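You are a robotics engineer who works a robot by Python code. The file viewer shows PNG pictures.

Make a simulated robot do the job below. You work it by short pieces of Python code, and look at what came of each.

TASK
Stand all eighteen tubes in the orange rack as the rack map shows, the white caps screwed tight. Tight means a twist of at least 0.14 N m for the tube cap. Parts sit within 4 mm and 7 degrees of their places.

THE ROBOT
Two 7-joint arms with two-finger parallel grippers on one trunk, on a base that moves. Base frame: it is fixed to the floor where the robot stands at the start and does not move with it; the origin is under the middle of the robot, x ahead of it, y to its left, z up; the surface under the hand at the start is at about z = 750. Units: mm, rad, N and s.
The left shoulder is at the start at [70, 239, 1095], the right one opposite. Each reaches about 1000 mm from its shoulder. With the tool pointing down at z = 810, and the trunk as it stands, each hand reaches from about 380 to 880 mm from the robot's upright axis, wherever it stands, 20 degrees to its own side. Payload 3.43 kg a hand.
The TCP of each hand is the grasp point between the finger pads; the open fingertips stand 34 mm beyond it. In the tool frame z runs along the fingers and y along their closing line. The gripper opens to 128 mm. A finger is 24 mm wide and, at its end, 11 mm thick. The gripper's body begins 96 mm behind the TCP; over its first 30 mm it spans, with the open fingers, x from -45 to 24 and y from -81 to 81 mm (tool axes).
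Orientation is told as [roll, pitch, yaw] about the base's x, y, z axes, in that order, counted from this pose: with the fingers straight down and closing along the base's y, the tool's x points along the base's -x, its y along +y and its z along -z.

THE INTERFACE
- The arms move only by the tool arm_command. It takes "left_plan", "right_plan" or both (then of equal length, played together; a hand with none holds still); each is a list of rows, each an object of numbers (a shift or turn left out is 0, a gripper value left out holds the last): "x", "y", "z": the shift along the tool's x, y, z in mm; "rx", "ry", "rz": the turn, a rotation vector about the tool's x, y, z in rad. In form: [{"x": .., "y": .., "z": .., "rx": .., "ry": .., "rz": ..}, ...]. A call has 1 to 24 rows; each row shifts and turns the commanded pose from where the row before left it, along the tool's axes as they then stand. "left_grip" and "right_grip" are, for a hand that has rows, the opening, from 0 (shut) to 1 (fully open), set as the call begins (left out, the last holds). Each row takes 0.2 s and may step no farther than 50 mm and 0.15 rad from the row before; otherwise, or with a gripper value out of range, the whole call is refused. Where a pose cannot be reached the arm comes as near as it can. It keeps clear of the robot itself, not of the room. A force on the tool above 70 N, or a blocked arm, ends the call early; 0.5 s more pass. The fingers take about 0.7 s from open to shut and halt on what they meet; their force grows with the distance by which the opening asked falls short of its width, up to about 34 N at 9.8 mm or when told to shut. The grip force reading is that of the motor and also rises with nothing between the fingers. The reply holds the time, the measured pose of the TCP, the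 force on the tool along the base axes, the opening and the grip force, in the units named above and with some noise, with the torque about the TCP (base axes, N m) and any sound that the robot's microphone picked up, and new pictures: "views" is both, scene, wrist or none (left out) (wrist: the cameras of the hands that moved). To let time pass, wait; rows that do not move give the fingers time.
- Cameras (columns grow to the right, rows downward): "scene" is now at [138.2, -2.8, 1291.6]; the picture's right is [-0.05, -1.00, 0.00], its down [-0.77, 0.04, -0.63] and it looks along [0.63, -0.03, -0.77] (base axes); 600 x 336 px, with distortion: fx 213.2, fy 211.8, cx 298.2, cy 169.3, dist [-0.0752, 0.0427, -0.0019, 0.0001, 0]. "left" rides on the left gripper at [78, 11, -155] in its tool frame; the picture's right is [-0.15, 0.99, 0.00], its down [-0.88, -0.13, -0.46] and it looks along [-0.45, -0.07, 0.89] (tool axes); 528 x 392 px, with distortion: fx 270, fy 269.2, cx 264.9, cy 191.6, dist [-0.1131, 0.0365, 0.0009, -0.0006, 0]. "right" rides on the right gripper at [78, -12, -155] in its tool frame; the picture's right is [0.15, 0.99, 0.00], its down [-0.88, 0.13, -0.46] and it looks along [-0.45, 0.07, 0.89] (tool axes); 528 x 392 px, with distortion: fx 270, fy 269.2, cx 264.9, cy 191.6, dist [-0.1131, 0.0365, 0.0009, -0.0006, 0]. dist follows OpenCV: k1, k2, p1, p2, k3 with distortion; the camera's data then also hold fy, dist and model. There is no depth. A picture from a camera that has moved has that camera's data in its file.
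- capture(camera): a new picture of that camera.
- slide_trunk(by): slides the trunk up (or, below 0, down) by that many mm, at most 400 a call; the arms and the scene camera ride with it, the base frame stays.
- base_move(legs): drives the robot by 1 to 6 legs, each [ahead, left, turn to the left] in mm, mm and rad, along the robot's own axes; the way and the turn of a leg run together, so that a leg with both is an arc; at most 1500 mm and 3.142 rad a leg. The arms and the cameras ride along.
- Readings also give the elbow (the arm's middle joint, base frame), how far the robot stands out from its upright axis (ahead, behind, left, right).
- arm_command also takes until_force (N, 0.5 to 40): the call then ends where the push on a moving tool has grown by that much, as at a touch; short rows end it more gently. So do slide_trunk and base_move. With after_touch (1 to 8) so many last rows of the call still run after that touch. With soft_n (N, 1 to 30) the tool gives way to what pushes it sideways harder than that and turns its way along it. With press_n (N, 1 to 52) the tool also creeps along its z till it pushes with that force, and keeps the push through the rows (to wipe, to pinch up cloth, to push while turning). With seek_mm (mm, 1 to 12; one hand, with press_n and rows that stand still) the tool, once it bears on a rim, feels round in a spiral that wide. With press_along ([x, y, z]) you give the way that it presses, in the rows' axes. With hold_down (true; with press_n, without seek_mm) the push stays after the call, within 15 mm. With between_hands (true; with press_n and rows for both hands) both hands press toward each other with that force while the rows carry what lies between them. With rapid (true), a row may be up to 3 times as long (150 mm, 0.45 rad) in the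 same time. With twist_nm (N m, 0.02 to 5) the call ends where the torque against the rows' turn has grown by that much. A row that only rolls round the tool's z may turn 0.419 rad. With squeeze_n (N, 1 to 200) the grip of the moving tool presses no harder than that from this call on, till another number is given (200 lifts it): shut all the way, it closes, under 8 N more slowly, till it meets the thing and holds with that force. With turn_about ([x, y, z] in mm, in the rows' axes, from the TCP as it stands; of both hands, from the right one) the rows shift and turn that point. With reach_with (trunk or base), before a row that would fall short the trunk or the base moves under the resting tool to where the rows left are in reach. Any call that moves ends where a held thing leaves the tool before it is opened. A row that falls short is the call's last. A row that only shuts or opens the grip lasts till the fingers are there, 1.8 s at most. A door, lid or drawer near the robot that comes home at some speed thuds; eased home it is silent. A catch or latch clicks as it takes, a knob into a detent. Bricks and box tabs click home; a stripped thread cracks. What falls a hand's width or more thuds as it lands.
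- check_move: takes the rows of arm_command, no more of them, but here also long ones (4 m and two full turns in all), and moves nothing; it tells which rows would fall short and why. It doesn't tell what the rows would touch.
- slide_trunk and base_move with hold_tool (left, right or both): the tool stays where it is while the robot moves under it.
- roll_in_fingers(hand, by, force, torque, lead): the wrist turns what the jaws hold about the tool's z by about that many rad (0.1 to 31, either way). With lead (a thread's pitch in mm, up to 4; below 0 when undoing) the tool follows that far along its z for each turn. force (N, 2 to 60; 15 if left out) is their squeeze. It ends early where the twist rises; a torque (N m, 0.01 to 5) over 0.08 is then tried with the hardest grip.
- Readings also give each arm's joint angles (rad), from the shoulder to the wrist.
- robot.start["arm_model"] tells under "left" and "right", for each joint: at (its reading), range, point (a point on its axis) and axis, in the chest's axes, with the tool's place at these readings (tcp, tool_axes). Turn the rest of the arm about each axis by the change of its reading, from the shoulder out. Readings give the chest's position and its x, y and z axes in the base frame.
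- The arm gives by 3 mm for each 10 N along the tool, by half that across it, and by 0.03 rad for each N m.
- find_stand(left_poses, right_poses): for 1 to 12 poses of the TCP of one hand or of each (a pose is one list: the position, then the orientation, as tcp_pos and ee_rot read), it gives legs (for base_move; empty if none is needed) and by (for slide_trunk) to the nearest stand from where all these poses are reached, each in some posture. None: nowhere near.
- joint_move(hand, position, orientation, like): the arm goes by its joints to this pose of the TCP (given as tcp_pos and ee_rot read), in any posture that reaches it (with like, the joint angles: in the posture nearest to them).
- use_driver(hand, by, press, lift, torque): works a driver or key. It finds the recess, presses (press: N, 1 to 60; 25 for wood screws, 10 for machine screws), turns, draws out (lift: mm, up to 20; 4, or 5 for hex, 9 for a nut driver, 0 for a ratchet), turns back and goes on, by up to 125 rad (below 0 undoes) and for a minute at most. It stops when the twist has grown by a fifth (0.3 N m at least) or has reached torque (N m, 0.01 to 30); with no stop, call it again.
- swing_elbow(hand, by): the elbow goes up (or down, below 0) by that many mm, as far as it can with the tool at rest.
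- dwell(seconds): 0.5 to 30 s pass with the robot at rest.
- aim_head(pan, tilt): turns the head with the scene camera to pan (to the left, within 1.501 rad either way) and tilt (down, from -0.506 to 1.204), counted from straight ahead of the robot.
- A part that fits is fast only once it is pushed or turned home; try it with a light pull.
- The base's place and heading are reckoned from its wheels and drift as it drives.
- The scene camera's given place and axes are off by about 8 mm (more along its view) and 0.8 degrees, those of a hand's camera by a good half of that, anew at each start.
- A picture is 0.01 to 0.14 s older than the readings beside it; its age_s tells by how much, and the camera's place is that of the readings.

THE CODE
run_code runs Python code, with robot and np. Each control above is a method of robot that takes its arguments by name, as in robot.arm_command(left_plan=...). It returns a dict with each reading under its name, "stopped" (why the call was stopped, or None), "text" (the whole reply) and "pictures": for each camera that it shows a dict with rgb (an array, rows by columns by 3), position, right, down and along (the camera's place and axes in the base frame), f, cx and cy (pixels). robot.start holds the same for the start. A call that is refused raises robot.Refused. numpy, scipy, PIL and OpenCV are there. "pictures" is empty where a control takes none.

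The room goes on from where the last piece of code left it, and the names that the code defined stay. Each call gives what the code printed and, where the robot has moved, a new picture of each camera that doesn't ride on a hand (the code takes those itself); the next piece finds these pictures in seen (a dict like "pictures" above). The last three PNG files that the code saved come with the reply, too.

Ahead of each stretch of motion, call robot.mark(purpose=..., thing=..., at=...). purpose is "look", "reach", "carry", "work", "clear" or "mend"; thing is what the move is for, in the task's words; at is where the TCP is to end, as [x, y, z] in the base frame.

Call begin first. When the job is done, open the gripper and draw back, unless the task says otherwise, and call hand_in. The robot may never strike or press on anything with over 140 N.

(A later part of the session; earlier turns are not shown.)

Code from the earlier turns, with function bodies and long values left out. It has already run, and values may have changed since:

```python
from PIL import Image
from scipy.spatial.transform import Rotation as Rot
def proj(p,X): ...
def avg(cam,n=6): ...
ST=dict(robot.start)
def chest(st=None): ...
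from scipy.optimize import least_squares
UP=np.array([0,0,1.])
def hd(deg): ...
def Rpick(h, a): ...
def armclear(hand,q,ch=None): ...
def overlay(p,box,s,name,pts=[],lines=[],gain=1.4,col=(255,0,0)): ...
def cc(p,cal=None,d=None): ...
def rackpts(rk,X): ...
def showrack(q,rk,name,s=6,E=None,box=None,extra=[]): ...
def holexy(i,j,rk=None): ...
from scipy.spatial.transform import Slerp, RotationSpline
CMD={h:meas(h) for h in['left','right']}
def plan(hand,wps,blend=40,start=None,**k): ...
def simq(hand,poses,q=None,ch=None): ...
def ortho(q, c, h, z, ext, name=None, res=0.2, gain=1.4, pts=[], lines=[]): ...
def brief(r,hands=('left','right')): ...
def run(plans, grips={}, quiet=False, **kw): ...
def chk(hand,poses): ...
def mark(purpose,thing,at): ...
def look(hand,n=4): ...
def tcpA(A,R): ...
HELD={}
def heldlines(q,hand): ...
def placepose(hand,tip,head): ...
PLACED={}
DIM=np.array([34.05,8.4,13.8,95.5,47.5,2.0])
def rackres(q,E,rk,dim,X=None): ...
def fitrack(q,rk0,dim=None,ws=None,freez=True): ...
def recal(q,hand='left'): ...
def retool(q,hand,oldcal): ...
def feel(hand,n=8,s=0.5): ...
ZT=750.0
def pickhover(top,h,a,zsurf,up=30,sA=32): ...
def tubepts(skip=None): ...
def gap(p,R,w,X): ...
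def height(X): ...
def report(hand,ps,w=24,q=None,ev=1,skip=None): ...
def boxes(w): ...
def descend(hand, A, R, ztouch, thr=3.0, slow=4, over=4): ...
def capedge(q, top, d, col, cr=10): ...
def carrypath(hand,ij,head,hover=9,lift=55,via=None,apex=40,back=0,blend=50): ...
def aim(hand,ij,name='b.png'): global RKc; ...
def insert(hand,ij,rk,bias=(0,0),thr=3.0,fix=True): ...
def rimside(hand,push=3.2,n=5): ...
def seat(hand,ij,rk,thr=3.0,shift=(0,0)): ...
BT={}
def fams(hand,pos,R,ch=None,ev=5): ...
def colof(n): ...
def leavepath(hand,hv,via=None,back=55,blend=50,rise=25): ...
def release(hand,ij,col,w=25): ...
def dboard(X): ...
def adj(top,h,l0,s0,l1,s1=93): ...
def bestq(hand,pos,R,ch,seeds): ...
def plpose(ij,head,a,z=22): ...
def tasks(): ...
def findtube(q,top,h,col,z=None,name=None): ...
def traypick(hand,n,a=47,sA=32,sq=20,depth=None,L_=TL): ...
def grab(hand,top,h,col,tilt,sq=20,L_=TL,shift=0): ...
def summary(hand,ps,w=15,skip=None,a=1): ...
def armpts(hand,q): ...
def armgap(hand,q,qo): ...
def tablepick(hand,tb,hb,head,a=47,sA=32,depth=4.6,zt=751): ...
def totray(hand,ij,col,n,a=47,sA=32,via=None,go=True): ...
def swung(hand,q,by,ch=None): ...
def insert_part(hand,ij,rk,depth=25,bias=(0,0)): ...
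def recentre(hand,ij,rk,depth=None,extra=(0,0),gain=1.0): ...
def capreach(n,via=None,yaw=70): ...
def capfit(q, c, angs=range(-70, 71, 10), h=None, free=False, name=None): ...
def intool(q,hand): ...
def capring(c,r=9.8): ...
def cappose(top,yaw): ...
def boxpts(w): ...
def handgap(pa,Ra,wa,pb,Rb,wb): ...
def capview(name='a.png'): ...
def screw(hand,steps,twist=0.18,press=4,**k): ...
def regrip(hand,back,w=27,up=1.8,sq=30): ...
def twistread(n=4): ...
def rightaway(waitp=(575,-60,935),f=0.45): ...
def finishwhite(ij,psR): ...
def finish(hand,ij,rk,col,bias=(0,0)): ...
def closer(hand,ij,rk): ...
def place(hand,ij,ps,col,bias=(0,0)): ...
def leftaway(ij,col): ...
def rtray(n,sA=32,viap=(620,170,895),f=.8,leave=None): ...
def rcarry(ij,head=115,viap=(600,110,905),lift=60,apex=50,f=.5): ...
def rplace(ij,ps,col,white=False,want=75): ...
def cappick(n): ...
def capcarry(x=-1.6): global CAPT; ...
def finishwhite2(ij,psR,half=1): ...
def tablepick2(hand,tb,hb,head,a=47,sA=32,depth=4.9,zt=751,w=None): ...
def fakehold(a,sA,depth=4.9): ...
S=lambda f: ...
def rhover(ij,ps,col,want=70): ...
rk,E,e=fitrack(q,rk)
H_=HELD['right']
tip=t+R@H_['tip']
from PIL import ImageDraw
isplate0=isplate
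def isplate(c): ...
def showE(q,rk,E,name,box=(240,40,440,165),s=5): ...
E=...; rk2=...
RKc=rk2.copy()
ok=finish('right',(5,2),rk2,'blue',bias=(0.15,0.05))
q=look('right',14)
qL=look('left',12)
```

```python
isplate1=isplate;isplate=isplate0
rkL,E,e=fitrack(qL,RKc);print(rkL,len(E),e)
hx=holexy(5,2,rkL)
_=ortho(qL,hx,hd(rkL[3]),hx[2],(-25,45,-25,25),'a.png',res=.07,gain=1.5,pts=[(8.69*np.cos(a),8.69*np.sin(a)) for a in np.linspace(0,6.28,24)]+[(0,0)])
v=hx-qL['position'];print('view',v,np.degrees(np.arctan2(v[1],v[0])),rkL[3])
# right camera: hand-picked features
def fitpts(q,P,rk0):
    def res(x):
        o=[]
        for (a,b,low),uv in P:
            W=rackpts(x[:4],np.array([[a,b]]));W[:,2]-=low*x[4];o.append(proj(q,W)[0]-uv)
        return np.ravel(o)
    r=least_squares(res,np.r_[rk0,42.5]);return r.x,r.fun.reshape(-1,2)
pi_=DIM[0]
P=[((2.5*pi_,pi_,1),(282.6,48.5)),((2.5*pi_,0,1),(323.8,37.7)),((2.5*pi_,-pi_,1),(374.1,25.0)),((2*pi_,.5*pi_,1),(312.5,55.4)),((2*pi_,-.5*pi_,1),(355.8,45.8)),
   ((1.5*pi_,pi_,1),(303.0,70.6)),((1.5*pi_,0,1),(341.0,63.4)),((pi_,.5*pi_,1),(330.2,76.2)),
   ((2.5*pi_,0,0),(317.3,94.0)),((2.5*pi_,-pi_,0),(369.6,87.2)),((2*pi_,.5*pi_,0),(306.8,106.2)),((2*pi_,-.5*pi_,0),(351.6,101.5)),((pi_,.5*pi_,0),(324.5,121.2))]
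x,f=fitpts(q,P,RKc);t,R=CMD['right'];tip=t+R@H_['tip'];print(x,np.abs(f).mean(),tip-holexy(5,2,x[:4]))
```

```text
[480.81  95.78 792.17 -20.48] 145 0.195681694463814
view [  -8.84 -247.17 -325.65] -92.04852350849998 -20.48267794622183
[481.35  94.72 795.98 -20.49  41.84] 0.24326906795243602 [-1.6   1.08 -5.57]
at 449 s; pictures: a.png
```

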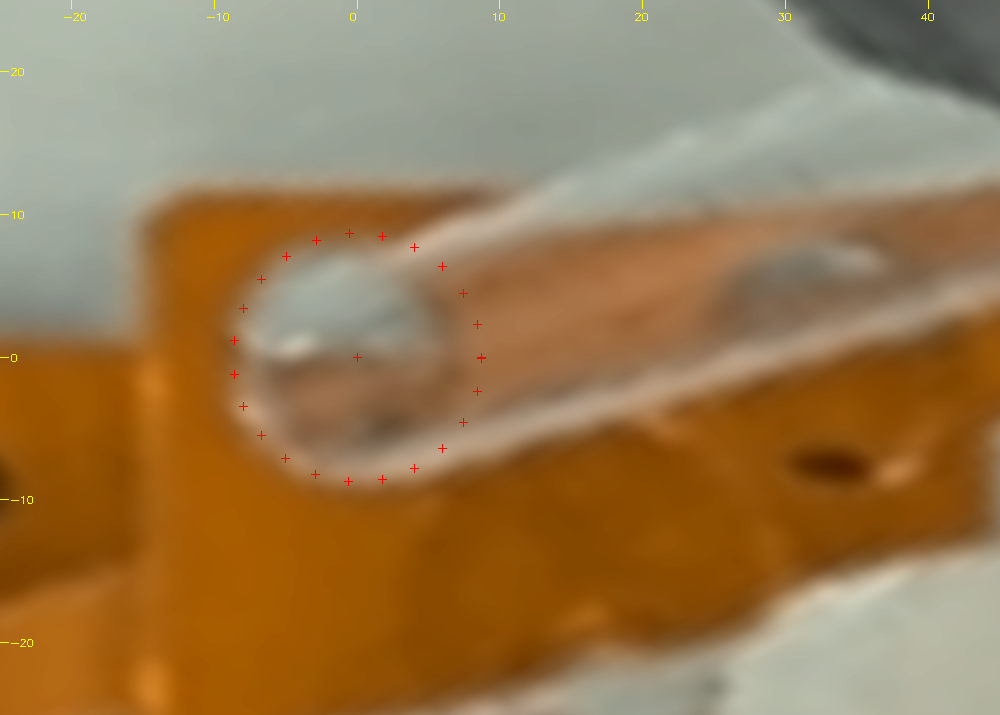

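```python
rk=x[:4].copy();RKc=rk.copy();LOWD=x[4]
mark('mend','blue-capped tube',t-[0,0,37]);r=recentre('right',(5,2),rk,gain=0.9)
q=look('right',10);t,R=CMD['right'];tip=t+R@H_['tip'];print(tip-holexy(5,2,rk))
showrack(q,rk,'a.png',5,box=(220,40,440,240),extra=heldlines(q,'right'))
qL=look('left',12);overlay(qL,(400,60,528,200),6,'c.png',gain=1.3)
```

```text
t 452.3 stopped=stopped in row 15 (right hand): the force on the tool changed by as much as was asked; the commanded pose now lies on the row's line, as far along as the tool got
 right pos [587.7, 73.9, 834.5] rot [-0.004, -1.04, 2.091] F [0.1, 0.4, 0.3] T [0.02, 0.04, 0.02] w 14.6 g 18.0 q [ 1.08  0.52 -1.73  1.48 -0.77  0.8   1.48] el [ 546. -374. 1105.]  chest z 1292.3 right joints allow a turn about the tool's z of: [2.269, -4.712] stopped in row 15 (right hand): the force on the tool changed by as much as was asked; the commanded pose now lies on the row's line, as far along as the tool got
[  0.2    0.61 -42.31]
at 452 s; pictures: scene, a.png, c.png
```

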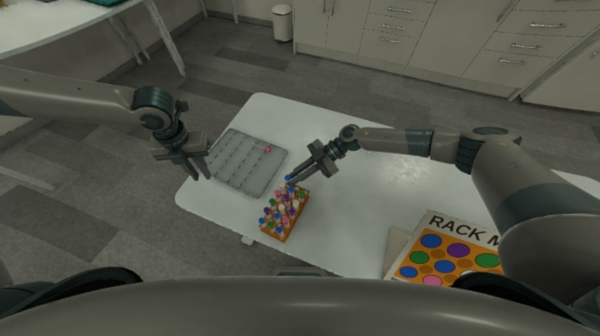

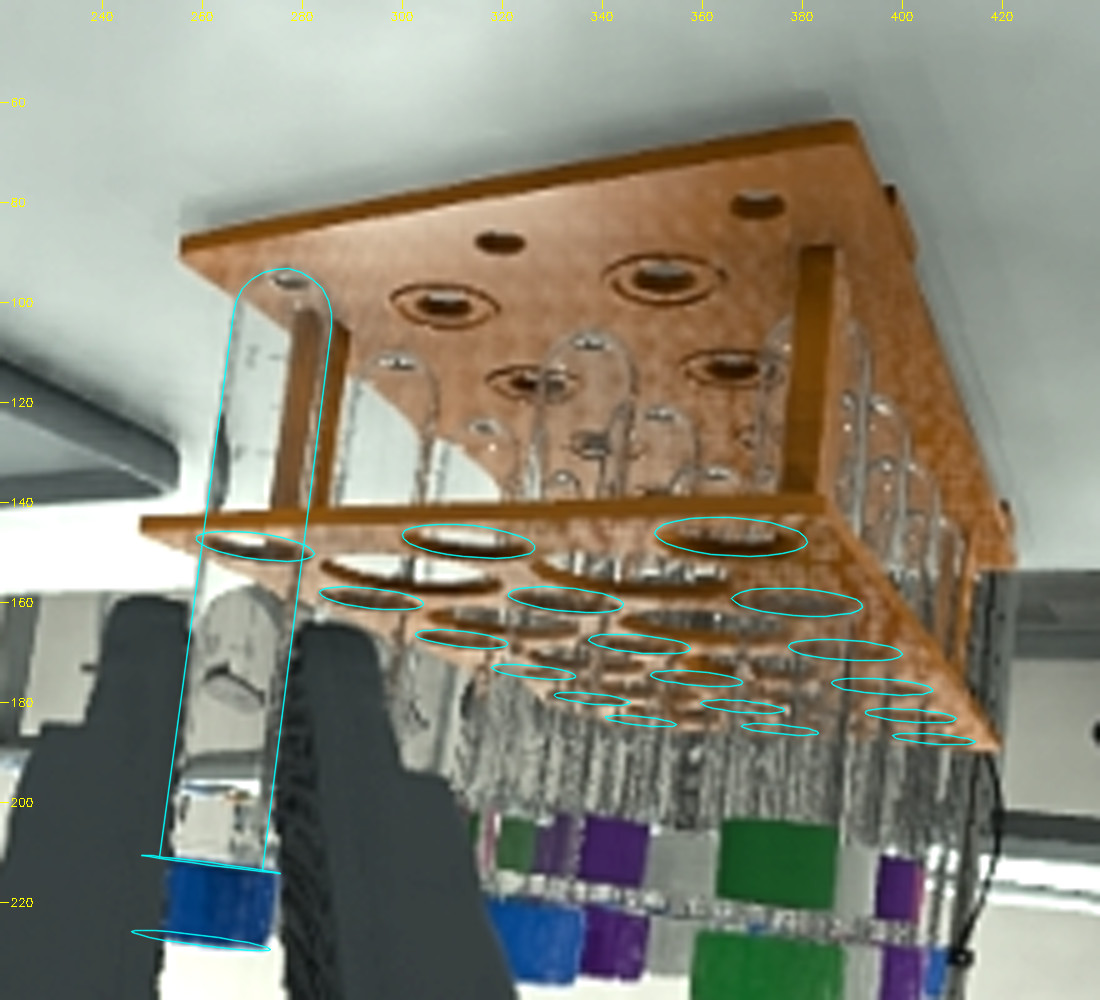

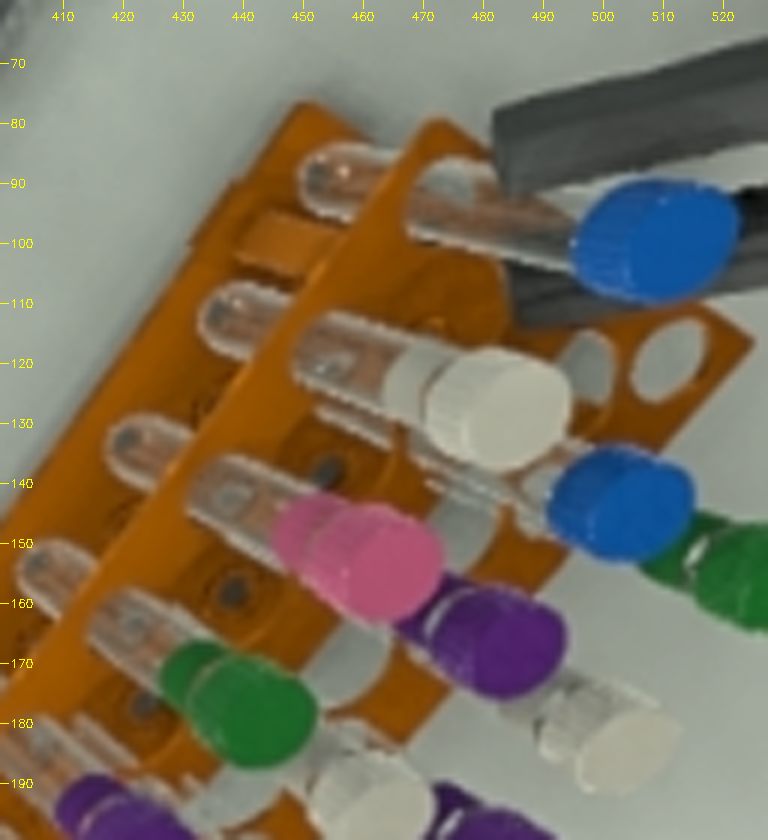

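```python
if rtray('pk1',leave=((5,2),'blue'),viap=(725,150,885)):
    q=traypick('right','pk1',depth=5.3)
    if q is not None:
        ps=carrypath('right',(5,1),115,apex=40,lift=60,via=[(.5,(680,110,905)),(.85,(615,35,925))],blend=40)
        full=ps+[(ps[-1][0]-[0,0,52],ps[-1][1])];o=summary('right',full);print(o[:,5].round(),o[:,6].round())
```

```text
22 rows; min fingZ -18@21 bodyZ 54@21 body-tube 63@21 fing-tube 23@1 tipZ 999@1 held-tube 999@1 board 82@1 self 275@21 other 202@16 IK True [ 1.19  0.12 -1.91  1.17 -1.91  0.33  0.14]
every row is in reach
t 458.2 stopped=None
 right pos [753.3, 217.7, 818.1] rot [0.002, 0.752, -1.917] F [-0.5, -0.6, 1.0] T [0.0, -0.03, 0.01] w 24.8 g 0.1 q [ 1.23  0.16 -1.88  1.27 -1.99  0.4   0.24] el [ 592. -222. 1139.]  chest z 1291.7 right joints allow a turn about the tool's z of: [3.665, -4.538]
label far edge 30.5 centre -0.2 width 15.6 ds 2.4
t 461.1 stopped=stopped in row 12 (right hand): the force on the tool changed by as much as was asked; the commanded pose now lies on the row's line, as far along as the tool got
 right pos [754.3, 219.5, 787.5] rot [0.003, 0.753, -1.919] F [1.1, 0.2, 0.7] T [0.04, 0.0, 0.0] w 24.8 g 0.1 q [ 1.2   0.13 -1.91  1.19 -1.95  0.34  0.19] el [ 581. -206. 1125.]  chest z 1291.3 right joints allow a turn about the tool's z of: [3.665, -4.538] stopped in row 12 (right hand): the force on the tool changed by as much as was asked; the commanded pose now lies on the row's line, as far along as the tool got
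  err right [0. 0. 0.] [0. 0. 0.]
A [759.5  233.54 754.93]
label far edge 28.2 centre 0.15 width 15.1 ds -0.2
A cam [759.35 232.56 753.8 ] off 0.35
width 14.7 17.9 [0.2, 0.4, 2.0]
ds -0.1
{'top': array([-30.99,   0.  ,   8.27]), 'd': array([0.73, 0.  , 0.68]), 'L': 100, 'r': 7.4, 'cr': 10, 'tip': array([41.88,  0.  , 76.76]), 'a': np.float64(46.777099822914806)} sA 31.92757098263579 depth 5.299997222436472
24 rows; min fingZ 8@23 bodyZ 96@1 body-tube 83@1 fing-tube 11@23 tipZ -43@23 held-tube 16@23 board 75@23 self 288@1 other 186@6 IK True [ 1.09  0.62 -1.69  1.71 -1.26  0.74  1.98]
[188. 174. 159. 144. 130. 117. 104.  94.  84.  78.  73.  69.  65.  60.  55.  49.  43.  38.  29.  26.  19.  16.  16.] [113. 120. 120. 122. 123. 125. 127. 128. 130. 132. 133. 133. 132. 131. 130. 129. 128. 127. 125. 120. 108. 103.  76.]
at 462 s; pictures: scene, a.png
```

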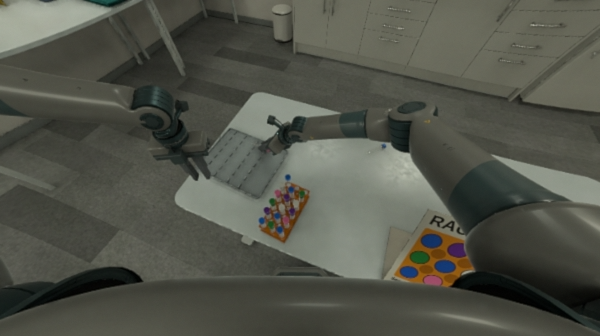

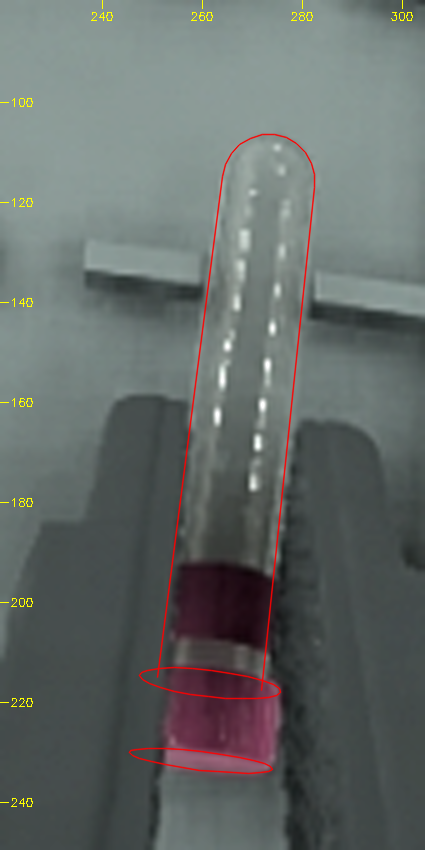

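```python
rk=rhover((5,1),ps,'pink')
q=look('right',12);rk,E,e=fitrack(q,rk);t,R=CMD['right'];H_=HELD['right'];tip=t+R@H_['tip'];print(rk,len(E),e,tip-holexy(5,1,rk))
def lowmodel(q,rk,name,box,s=6):
    L=[]
    th=np.linspace(0,2*np.pi,40)
    def ring(a,b,r,dz): 
        W=rackpts(rk,np.c_[a+r*np.cos(th),b+r*np.sin(th)]);W[:,2]-=dz;return proj(q,W)
    for j in(-1,0,1):L+=[ring(2.5*pi_,j*pi_,3.2,LOWD),ring(2.5*pi_,j*pi_,8.5,0)]
    for j in(-.5,.5):L+=[ring(2*pi_,j*pi_,4.5,LOWD),ring(2*pi_,j*pi_,13.8,0)]
    overlay(q,box,s,name,lines=L+heldlines(q,'right'),gain=1.0)
lowmodel(q,rk,'a.png',(200,10,380,150));overlay(q,(200,10,380,150),6,'b.png',gain=1.0);None
```

```text
board along [130. 129. 128. 127. 125. 120. 108. 103.]
  err right [-1.89  3.15  2.63] [-6.98 -0.2  -2.22]
swing 0 board 73
rack [481.05  95.95 797.06 -20.56] d [-0.3   1.22  1.08 -0.08] 46 0.25 | axis-hole [-2.04  0.53] tip above 10.4 lean mrad [ 0.51 -7.73]
board 75 [1.169, 0.649, -1.67, 1.836, -1.295, 0.763, 2.126]
[480.97  96.4  796.82 -20.72] 44 0.2041894661715971 [-1.89  0.38 10.66]
at 467 s; pictures: scene, a.png, b.png
```

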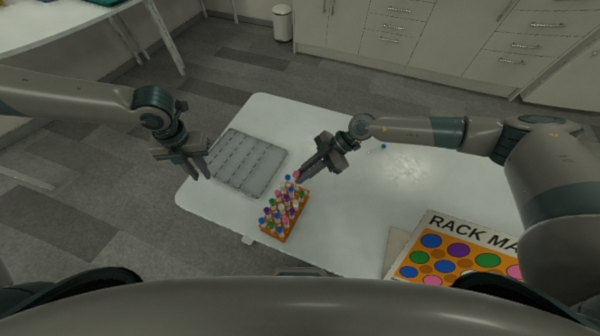

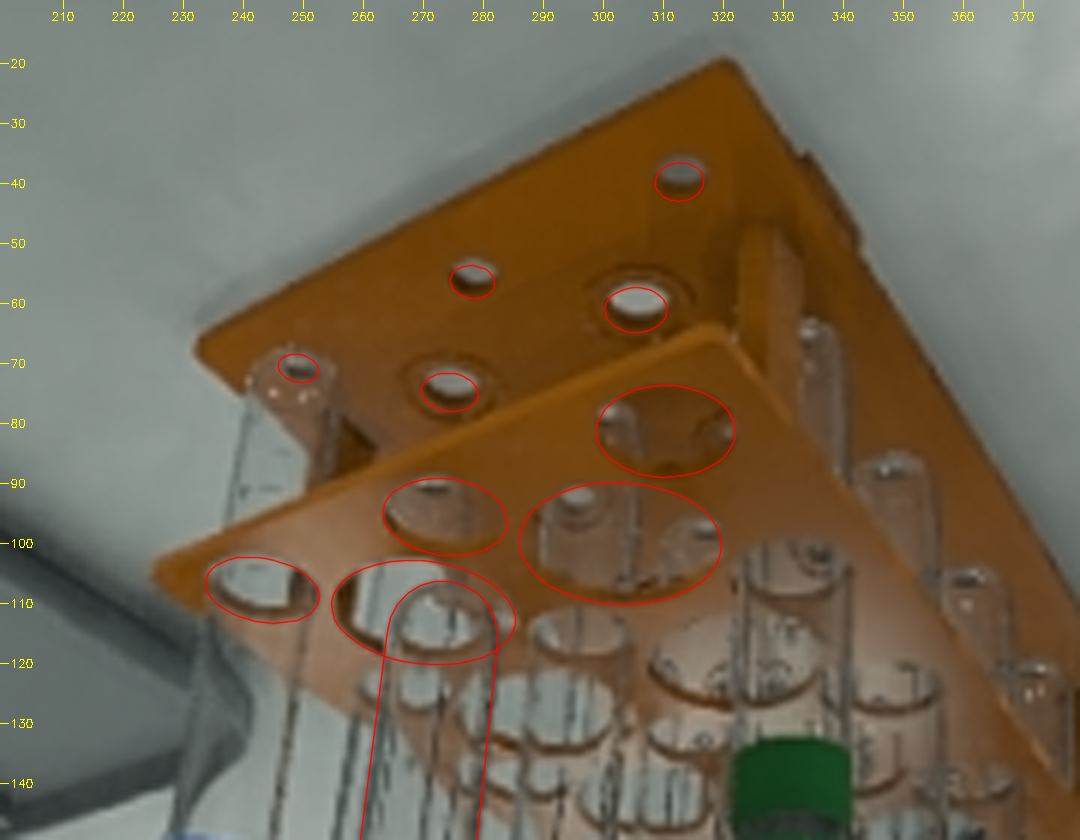

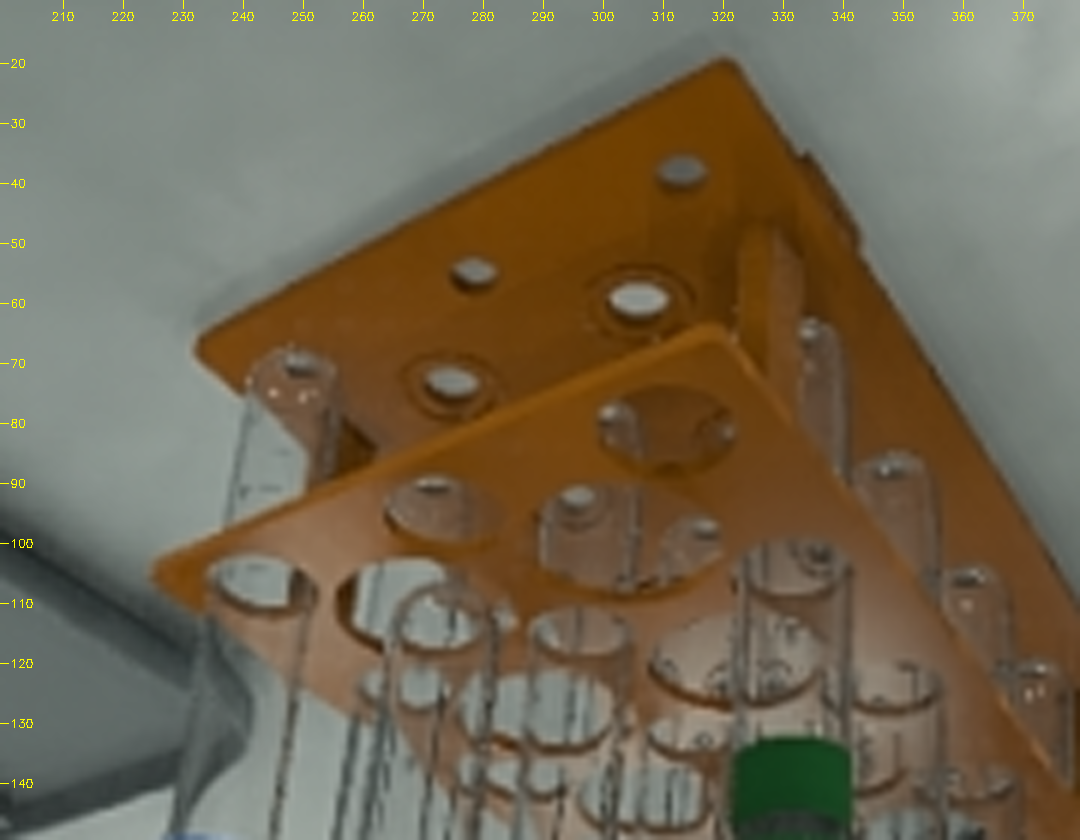

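```python
P=[((2.5*pi_,0,1),(278.6,55.4)),((2.5*pi_,-pi_,1),(313.1,38.8)),((2*pi_,.5*pi_,1),(274.8,73.9)),((2*pi_,-.5*pi_,1),(305.8,60.3)),
   ((2.5*pi_,pi_,0),(243.2,107.2)),((2.5*pi_,0,0),(273.7,95.2)),((2.5*pi_,-pi_,0),(310.6,81.2)),((2*pi_,.5*pi_,0),(270.6,111.1)),((2*pi_,-.5*pi_,0),(303.2,99.7))]
x,f=fitpts(q,P,rk);print(x,np.abs(f).mean(),tip-holexy(5,1,x[:4]))
rkm=(rk+x[:4])/2;print(tip-holexy(5,1,rkm))
if np.linalg.norm((holexy(5,1,rk)-holexy(5,1,x[:4]))[:2])<1.2:
    RKc=rkm.copy();r=insert('right',(5,1),rkm)
    q,rk=aim('right',(5,1),'c.png');t,R=CMD['right'];print('depth',rk[2]-(t+R@H_['tip'])[2])
```

```text
[480.93  96.42 796.07 -20.84  42.28] 0.13855926683935335 [-1.79  0.52 11.42]
[-1.84  0.45 11.04]
t 471.8 stopped=stopped in row 19 (right hand): the force on the tool changed by as much as was asked; the commanded pose now lies on the row's line, as far along as the tool got
 right pos [572.3, 43.5, 837.7] rot [0.004, -0.809, 1.997] F [0.8, 0.0, 1.2] T [-0.04, -0.03, 0.02] w 14.6 g 17.1 q [ 1.08  0.62 -1.68  1.73 -1.29  0.74  2.02] el [ 533. -412. 1116.]  chest z 1290.8 right joints allow a turn about the tool's z of: [2.094, -5.061] stopped in row 19 (right hand): the force on the tool changed by as much as was asked; the commanded pose now lies on the row's line, as far along as the tool got
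depth by reading 42.0
rack [480.88  95.44 795.96 -20.63] d [-0.06 -0.97 -0.48  0.15] 32 0.23 | axis-hole [ 1.   -0.54] tip above -42.6 lean mrad [ 0.79 -9.62]
depth 42.625101320126646
at 472 s; pictures: scene, c.png
```

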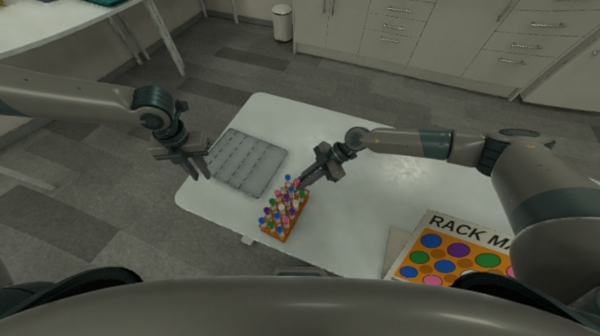

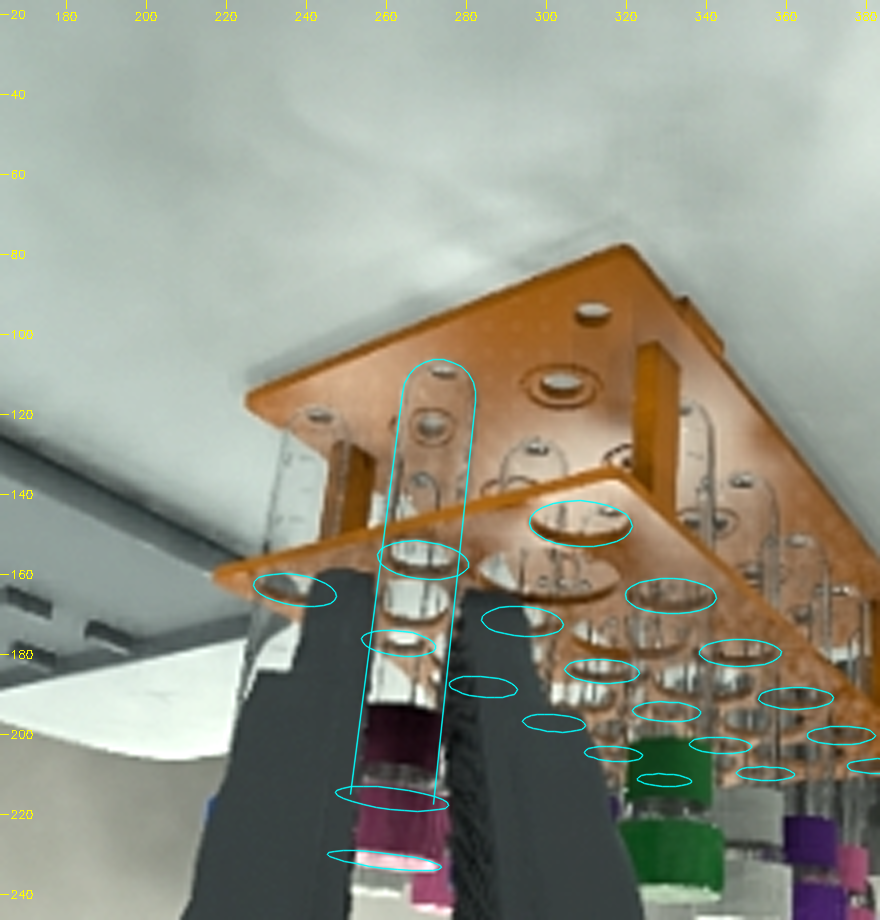

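```python
t,R=CMD['right'];keep=HELD['right'];HELD['right']=None;PLACED[(5,1)]='pink';tb,hb=BT['b3']
p=avg('scene',8);overlay(cc(p) if False else p,(355,125,405,170),16,'a.png',gain=1.2,lines=[proj(p,np.array([tb,tb+100*hb]))])
opts={}
for head in(113,106):
  for a in(56,62):
    Rh=Rpick(hd(head),a);hv=(tcpA(np.r_[(tb+28*hb)[:2],ZT+35],Rh),Rh);sl=Slerp([0,1],Rot.from_matrix([R,hv[1]]));S=lambda f:sl([f]).as_matrix()[0]
    ps=plan('right',[(t-60*R[:,2],R),(np.array([730,-150,890.]),S(.5)),(hv[0]+[-15,15,25],S(.92)),hv],blend=50,wmax=.145)
    full=ps+[(hv[0]-[0,0,37],hv[1])];print(head,a,end=' ');o=summary('right',full,30,a=1);print('   ',chk('right',full[::-1][::2][::-1])['text'][:200]);opts[head,a]=ps
HELD['right']=keep
report('right',opts[106,62],30,ev=3)
```

```text
113 56 26 rows; min fingZ -2@25 bodyZ 86@25 body-tube 140@1 fing-tube 20@1 tipZ 999@1 held-tube 999@1 board 80@25 self 308@25 other 297@1 IK False [ 1.1   0.39 -1.24  0.17 -1.29  1.51 -2.23]
    every row is in reach
113 62 26 rows; min fingZ -2@25 bodyZ 96@25 body-tube 140@1 fing-tube 20@1 tipZ 999@1 held-tube 999@1 board 75@25 self 309@1 other 297@1 IK True [ 1.06  0.55 -1.29  0.61 -1.34  1.38 -1.96]
    every row is in reach
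106 56 25 rows; min fingZ -2@24 bodyZ 86@24 body-tube 141@1 fing-tube 20@1 tipZ 999@1 held-tube 999@1 board 68@24 self 309@1 other 298@1 IK True [ 1.03  0.55 -1.22  0.53 -1.26  1.39 -1.96]
    every row is in reach
106 62 25 rows; min fingZ -2@24 bodyZ 96@24 body-tube 141@1 fing-tube 20@1 tipZ 999@1 held-tube 999@1 board 71@24 self 309@1 other 298@1 IK True [ 1.04  0.61 -1.29  0.73 -1.33  1.31 -1.8 ]
    every row is in reach
 0 [577.  33. 844.] over: fing  16 body 118; tubes: body 108 fing   6 | tip -35,  -7  [ 1.1  0.6 -1.7  1.7 -1.3  0.8  2. ] board 78 self 301
 3 [617. -26. 880.] over: fing  94 body 154; tubes: body 184 fing  66 | tip  47,  62  [ 1.1  0.7 -1.6  1.7 -1.2  1.   1.6] board 95 self 338
 6 [657. -70. 884.] over: fing  94 body 160; tubes: body 199 fing 118 | tip  53, 122  [ 1.1  0.7 -1.5  1.5 -1.1  1.1  1.1] board 98 self 355
 9 [ 696. -113.  887.] over: fing  96 body 160; tubes: body 199 fing 172 | tip  62, 180  [ 1.1  0.7 -1.5  1.4 -1.2  1.3  0.6] board 104 self 360
12 [ 733. -155.  888.] over: fing  97 body 168; tubes: body 199 fing 199 | tip  70, 199  [ 1.2  0.7 -1.4  1.2 -1.2  1.4  0.1] board 109 self 360
15 [ 758. -192.  872.] over: fing  81 body 157; tubes: body 199 fing 199 | tip  63, 199  [ 1.1  0.7 -1.4  1.2 -1.3  1.4 -0.4] board 106 self 360
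18 [ 782. -229.  857.] over: fing  66 body 149; tubes: body 199 fing 199 | tip  54, 199  [ 1.1  0.7 -1.4  1.1 -1.3  1.4 -0.9] board 101 self 360
21 [ 807. -264.  835.] over: fing  47 body 142; tubes: body 199 fing 199 | tip  36, 199  [ 1.1  0.7 -1.3  0.9 -1.3  1.3 -1.5] board 91 self 356
23 [ 815. -273.  820.] over: fing  34 body 133; tubes: body 199 fing 199 | tip  22, 199  [ 1.1  0.7 -1.3  0.9 -1.3  1.3 -1.7] board 85 self 350
at 472 s; pictures: scene, a.png
```

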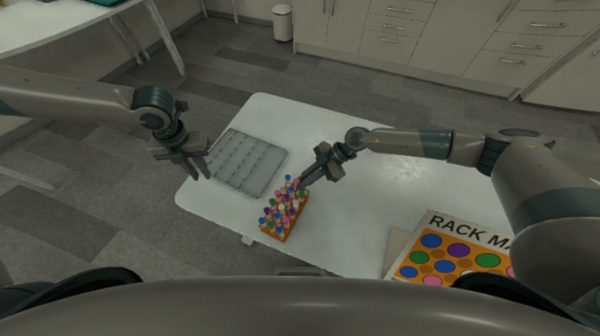

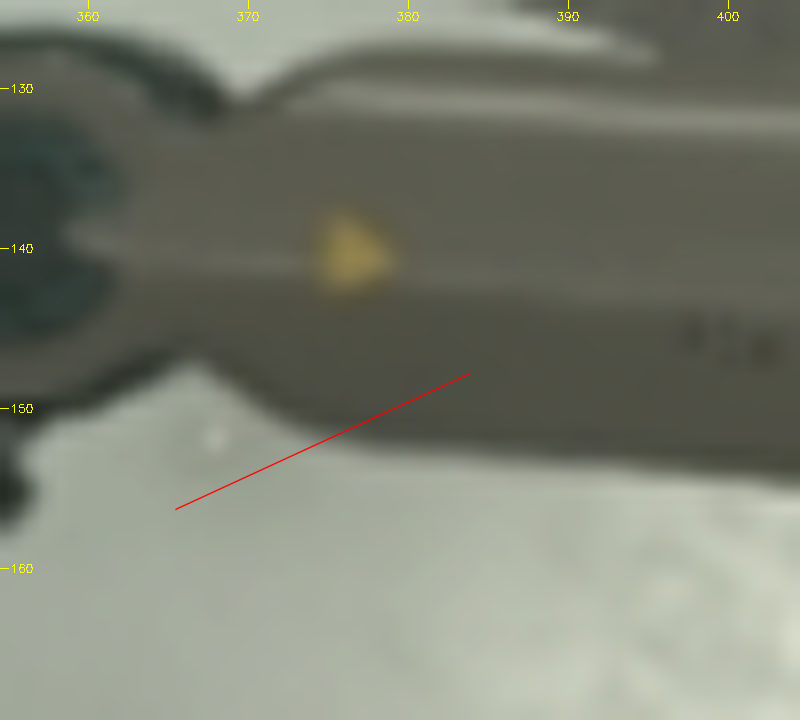

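```python
HELD['right']=None;head=108;aB=61;sB=28
Rh=Rpick(hd(head),aB);hv=(tcpA(np.r_[(tb+sB*hb)[:2],ZT+35],Rh),Rh);sl=Slerp([0,1],Rot.from_matrix([R,hv[1]]))
ps=plan('right',[(t-62*R[:,2],R),(np.array([730,-150,890.]),S(.5)),(hv[0]+[-15,15,25],S(.92)),hv],blend=45,wmax=.147)
full=ps+[(hv[0]-[0,0,37],hv[1])];o=summary('right',full,25);c=chk('right',full[::-1][::2][::-1])['text'];print(len(ps),o[:,6].round(),c)
if 'every row' in c and o[:,6].min()>60 and o[:,3].min()>8:
    release('right',(5,1),'pink');mark('reach','blue-capped tube',hv[0]);r=run({'right':ps})
    print('board',armclear('right',np.array(ST['right_joint angles']),chest()))
    q=look('right',8);_=ortho(q,tb,hb,758,(-50,50,-20,120),'b.png');Image.fromarray(q['rgb']).save('a.png')
```

```text
25 rows; min fingZ -2@24 bodyZ 95@24 body-tube 141@1 fing-tube 19@1 tipZ 999@1 held-tube 999@1 board 72@24 self 309@1 other 297@1 IK True [ 1.04  0.59 -1.27  0.67 -1.32  1.34 -1.87]
24 [ 90.  96.  95.  96.  96.  98.  99. 101. 103. 105. 107. 108. 107. 106. 104. 103. 101.  99.  97.  95.  91.  87.  85.  72.] every row is in reach
t 478.5 stopped=None
 right pos [815.4, -270.9, 819.7] rot [0.0, 0.507, -1.253] F [0.3, -0.2, 0.2] T [-0.05, 0.02, -0.02] w 24.3 g 0.1 q [ 1.07  0.66 -1.26  0.82 -1.34  1.37 -1.77] el [ 528. -427. 1127.]  chest z 1290.6 right joints allow a turn about the tool's z of: [4.887, -1.222]
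  err right [-0.48  2.35 -0.54] [0.81 0.27 3.64]
board (np.float64(83.96749038956943), np.float64(102.85575348374061))
at 478 s; pictures: scene, b.png, a.png
```

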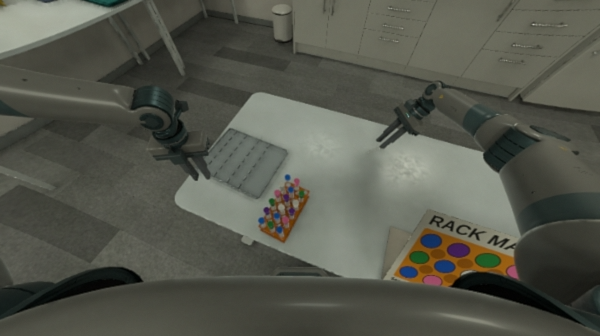

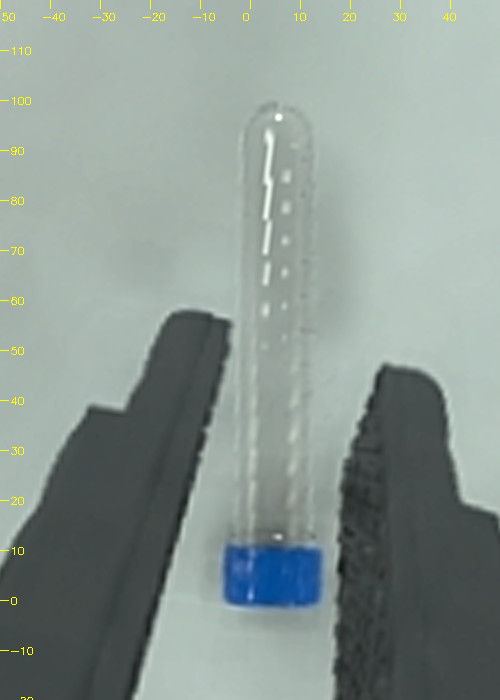

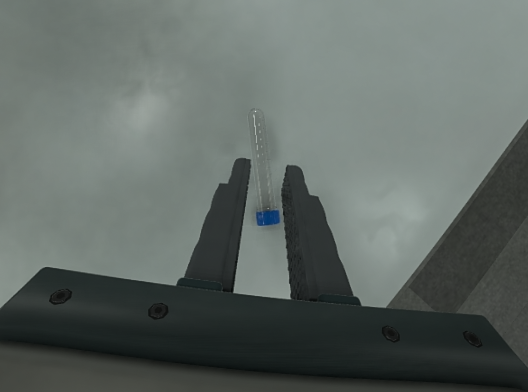

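```python
tb,hb=adj(tb,hb,4.5,-0.8,5.6);print(tb,np.degrees(np.arctan2(hb[1],hb[0])))
Rb=Rpick(hd(111),aB);low=[(tcpA(np.r_[(tb+sB*hb)[:2],z],Rb),Rb) for z in(770,746)];c=chk('right',low)['text'];s_=simq('right',low)[-1];print(c,s_,armclear('right',s_[0],chest()))
if 'every row' in c and s_[1]:
    q=tablepick2('right',tb,hb,111,aB,sA=sB,w=31)
    brief(ST,['right']);print('board',armclear('right',np.array(ST['right_joint angles']),chest()))
```

```text
[ 833.45 -288.6   759.  ] 122.67786118951774
every row is in reach (array([ 1.06,  0.54, -1.26,  0.57, -1.34,  1.38, -1.95]), True) (np.float64(74.10995654142744), np.float64(62.47004682983629))
t 481.6 stopped=stopped in row 13 (right hand): the force on the tool changed by as much as was asked; the commanded pose now lies on the row's line, as far along as the tool got
 right pos [819.5, -269.9, 785.3] rot [0.004, 0.506, -1.206] F [1.3, 0.4, 0.3] T [0.0, -0.02, -0.03] w 30.5 g 0.0 q [ 1.05  0.57 -1.26  0.65 -1.34  1.37 -1.91] el [ 539. -398. 1113.]  chest z 1290.6 right joints allow a turn about the tool's z of: [4.887, -1.047] stopped in row 13 (right hand): the force on the tool changed by as much as was asked; the commanded pose now lies on the row's line, as far along as the tool got
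  err right [0. 0. 0.] [0. 0. 0.]
A [ 817.29 -263.73  750.06]
A cam [ 818.12 -263.89  749.58] off -0.19887226961074156
width 14.6 17.6 [0.8, -0.6, 0.6]
ds 1.6
{'top': array([-31.1 ,   0.  ,  14.52]), 'd': array([0.86, 0.  , 0.51]), 'L': 100, 'r': 7.4, 'cr': 10, 'tip': array([54.94,  0.  , 65.48]), 'a': np.float64(59.362242838205205)} sA 26.92071712359406 depth 6.695023396856177
t 483.8 stopped=None
 right pos [818.9, -269.8, 785.0] rot [-0.002, 0.506, -1.207] F [0.8, -0.6, 0.6] T [-0.02, -0.01, -0.01] w 14.6 g 17.6 q [ 1.05  0.57 -1.26  0.65 -1.34  1.38 -1.91] el [ 539. -396. 1113.]  chest z 1290.6
board (np.float64(74.21325037564358), np.float64(68.28083726517195))
at 484 s; pictures: scene, a.png
```

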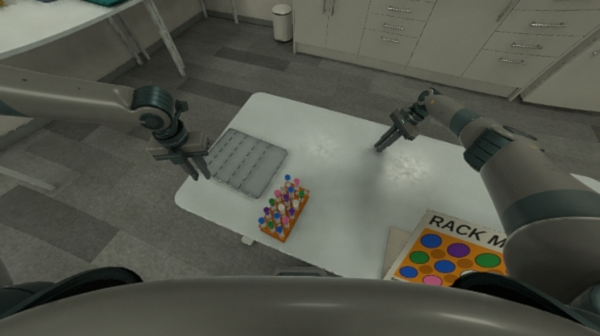

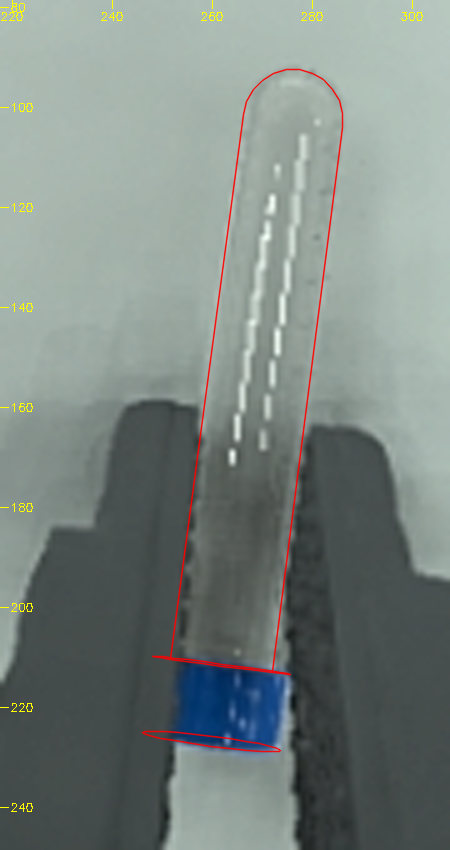

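```python
t,R=CMD['right'];H_=HELD['right'];n_=R.T@UP;H_['top']=H_['top']-0.25*n_;H_['tip']=H_['tip']-0.25*n_
RKc=np.array([481.0,95.4,796.0,-20.7])
hp=placepose('right',holexy(5,0,RKc)+[0,0,7],120);sl=Slerp([0,1],Rot.from_matrix([R,hp[1]]));S=lambda f:sl([f]).as_matrix()[0]
ps=plan('right',[(t+[-12,12,65],R),(np.array([705,-135,905.]),S(.5)),(hp[0]+[0,0,30]-18*hd(120)+10*hd(-21),S(.96)),hp],blend=45,wmax=.147)
full=ps+[(ps[-1][0]-[0,0,50],ps[-1][1])];o=summary('right',full);report('right',full,15,ev=3);c=chk('right',full[::-1][::2][::-1])['text'];print(c)
if 'every row' in c and o[:-2,6].min()>50 and o[:-1,5].min()>12 and o[:-1,4].min()>5:
    rk=rhover((5,0),ps,'blue')
    q=look('right',12);t,R=CMD['right'];tip=t+R@H_['tip']
    lowmodel(q,rk,'a.png',(160,0,340,140));overlay(q,(160,0,340,140),6,'b.png',gain=1.0)
```

```text
25 rows; min fingZ 9@24 bodyZ 68@24 body-tube 120@24 fing-tube 9@24 tipZ -43@24 held-tube 16@24 board 41@24 self 297@23 other 288@23 IK True [ 0.95  0.67 -1.56  1.59 -0.93  0.89  1.54]
 0 [ 819. -268.  796.] over: fing  10 body 108; tubes: body 199 fing 199 | tip  15, 199  [ 1.1  0.6 -1.3  0.7 -1.3  1.4 -1.9] board 78 self 333
 3 [ 791. -238.  860.] over: fing  71 body 159; tubes: body 199 fing 199 | tip  77, 199  [ 1.1  0.7 -1.3  1.  -1.3  1.4 -1.4] board 99 self 356
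 6 [ 761. -202.  876.] over: fing  84 body 158; tubes: body 199 fing 199 | tip  86, 199  [ 1.1  0.7 -1.3  1.1 -1.3  1.5 -0.9] board 104 self 354
 9 [ 731. -166.  891.] over: fing 101 body 165; tubes: body 199 fing 199 | tip  92, 199  [ 1.2  0.6 -1.4  1.1 -1.2  1.6 -0.4] board 105 self 351
12 [ 700. -130.  905.] over: fing 114 body 165; tubes: body 199 fing 196 | tip  95, 183  [ 1.1  0.6 -1.4  1.2 -1.1  1.5  0.1] board 103 self 350
15 [661. -91. 908.] over: fing 118 body 160; tubes: body 199 fing 144 | tip  88, 136  [ 1.1  0.7 -1.4  1.3 -1.   1.4  0.6] board 93 self 350
18 [622. -52. 911.] over: fing 125 body 153; tubes: body 199 fing  98 | tip  83,  84  [ 1.1  0.7 -1.4  1.5 -0.9  1.3  1. ] board 84 self 350
21 [583. -12. 910.] over: fing 130 body 144; tubes: body 182 fing  53 | tip  79,  34  [ 1.1  0.7 -1.5  1.7 -0.9  1.   1.5] board 78 self 318
24 [563.   8. 834.] over: fing   9 body  68; tubes: body 120 fing   9 | tip -43,  16  [ 1.   0.7 -1.6  1.6 -0.9  0.9  1.5] board 41 self 297
every row is in reach
board along [90. 87. 85. 82. 81. 79. 70. 66.]
swing 40 board 77
rack [481.58  93.78 796.49 -20.12] d [ 0.58 -1.62  0.49  0.58] 33 0.21 | axis-hole [-1.04 -0.67] tip above 5.1 lean mrad [ 4.78 -0.5 ]
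board 74 [1.173, 0.702, -1.785, 1.71, -0.761, 0.773, 1.515]
at 491 s; pictures: scene, a.png, b.png
```

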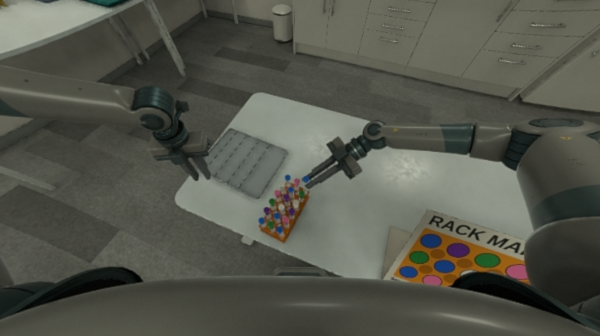

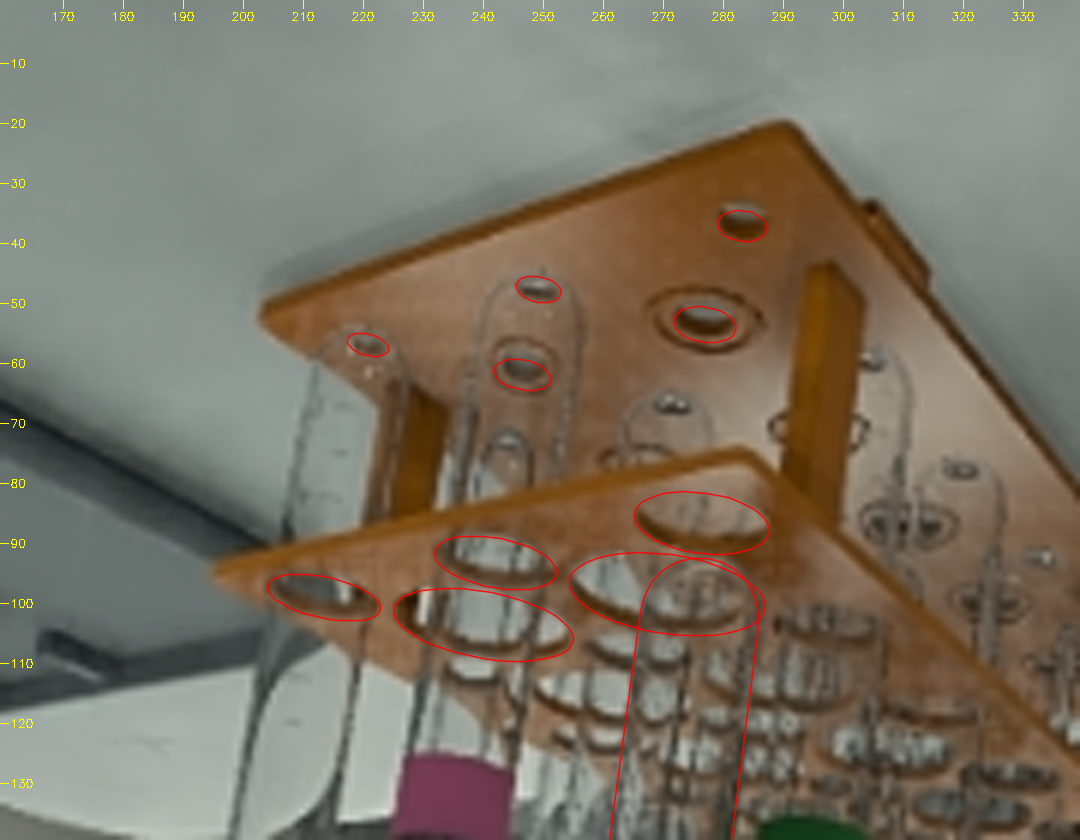

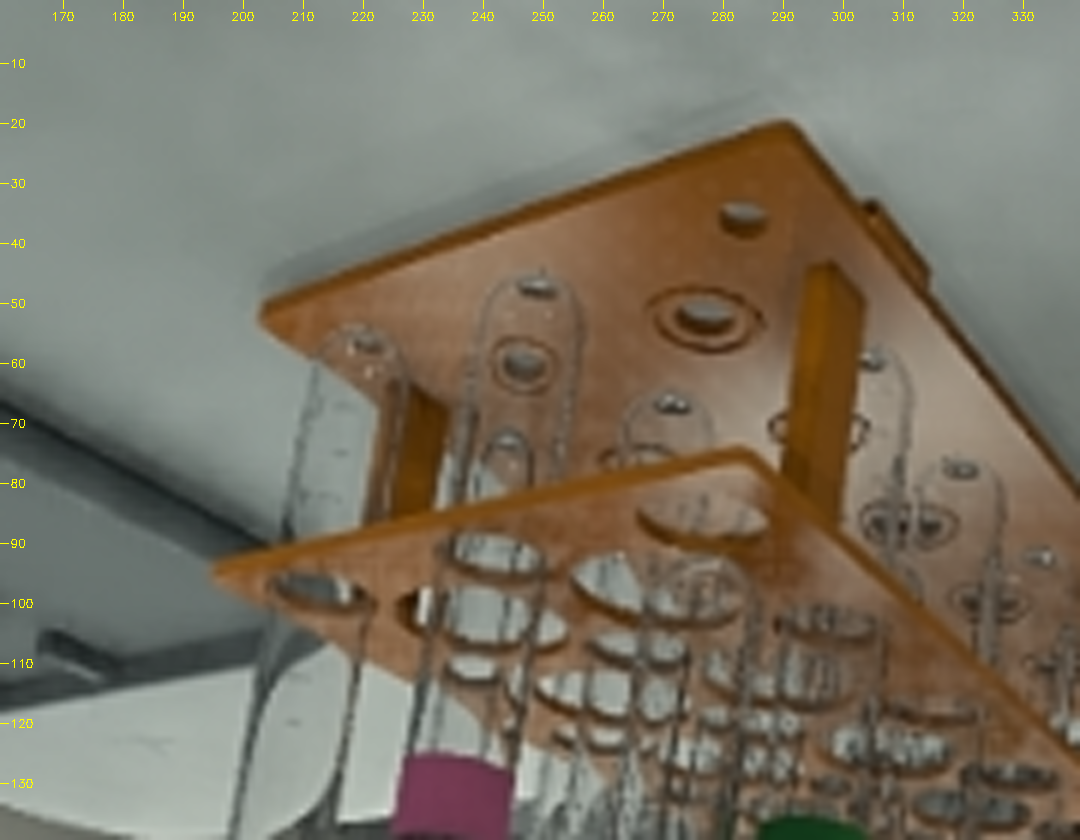

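```python
P=[((2.5*pi_,-pi_,1),(283.4,36.0)),((2*pi_,-.5*pi_,1),(277.3,52.7)),((2.5*pi_,0,1),(248.9,47.2)),((2.5*pi_,pi_,1),(220.5,56.6)),
   ((2.5*pi_,pi_,0),(213.1,98.6)),((2.5*pi_,0,0),(241.9,92.6)),((2.5*pi_,-pi_,0),(276.7,86.3)),((2*pi_,.5*pi_,0),(240,103)),((2*pi_,-.5*pi_,0),(270.6,98.1))]
x,f=fitpts(q,P,rk);print(x,np.abs(f).mean(),tip-holexy(5,0,x[:4]))
rka,E,e=fitrack(q,x[:4]);print(rka,len(E),e,tip-holexy(5,0,rka))
isplate=isplate1;rkb,E,e=fitrack(q,x[:4],ws=(1.5,1.2,1.2));print(rkb,len(E),e,tip-holexy(5,0,rkb));isplate=isplate0
qL=look('left',14);rkL,E,e=fitrack(qL,RKc);hx=holexy(5,0,rkL);print(rkL,len(E),e)
_=ortho(qL,hx,hd(rkL[3]),hx[2],(-25,35,-25,25),'a.png',res=.07,gain=1.5,pts=[(8.69*np.cos(a),8.69*np.sin(a)) for a in np.linspace(0,6.28,24)]+[(0,0)])
v=hx-qL['position'];print(v,np.degrees(np.arctan2(v[1],v[0])))
```

```text
[482.84  91.49 796.91 -20.    41.41] 0.15037489238901516 [-2.46  1.47  4.68]
[481.25  94.22 796.16 -20.03] 34 0.29521452462145775 [-0.84 -1.21  5.42]
[481.24  94.73 796.04 -20.26] 127 0.20462550419661146 [-0.58 -1.45  5.55]
[481.02  95.62 792.23 -20.6 ] 137 0.21301558960184264
[ -32.63 -311.25 -325.68] -95.9842538840477
at 491 s; pictures: a.png
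```

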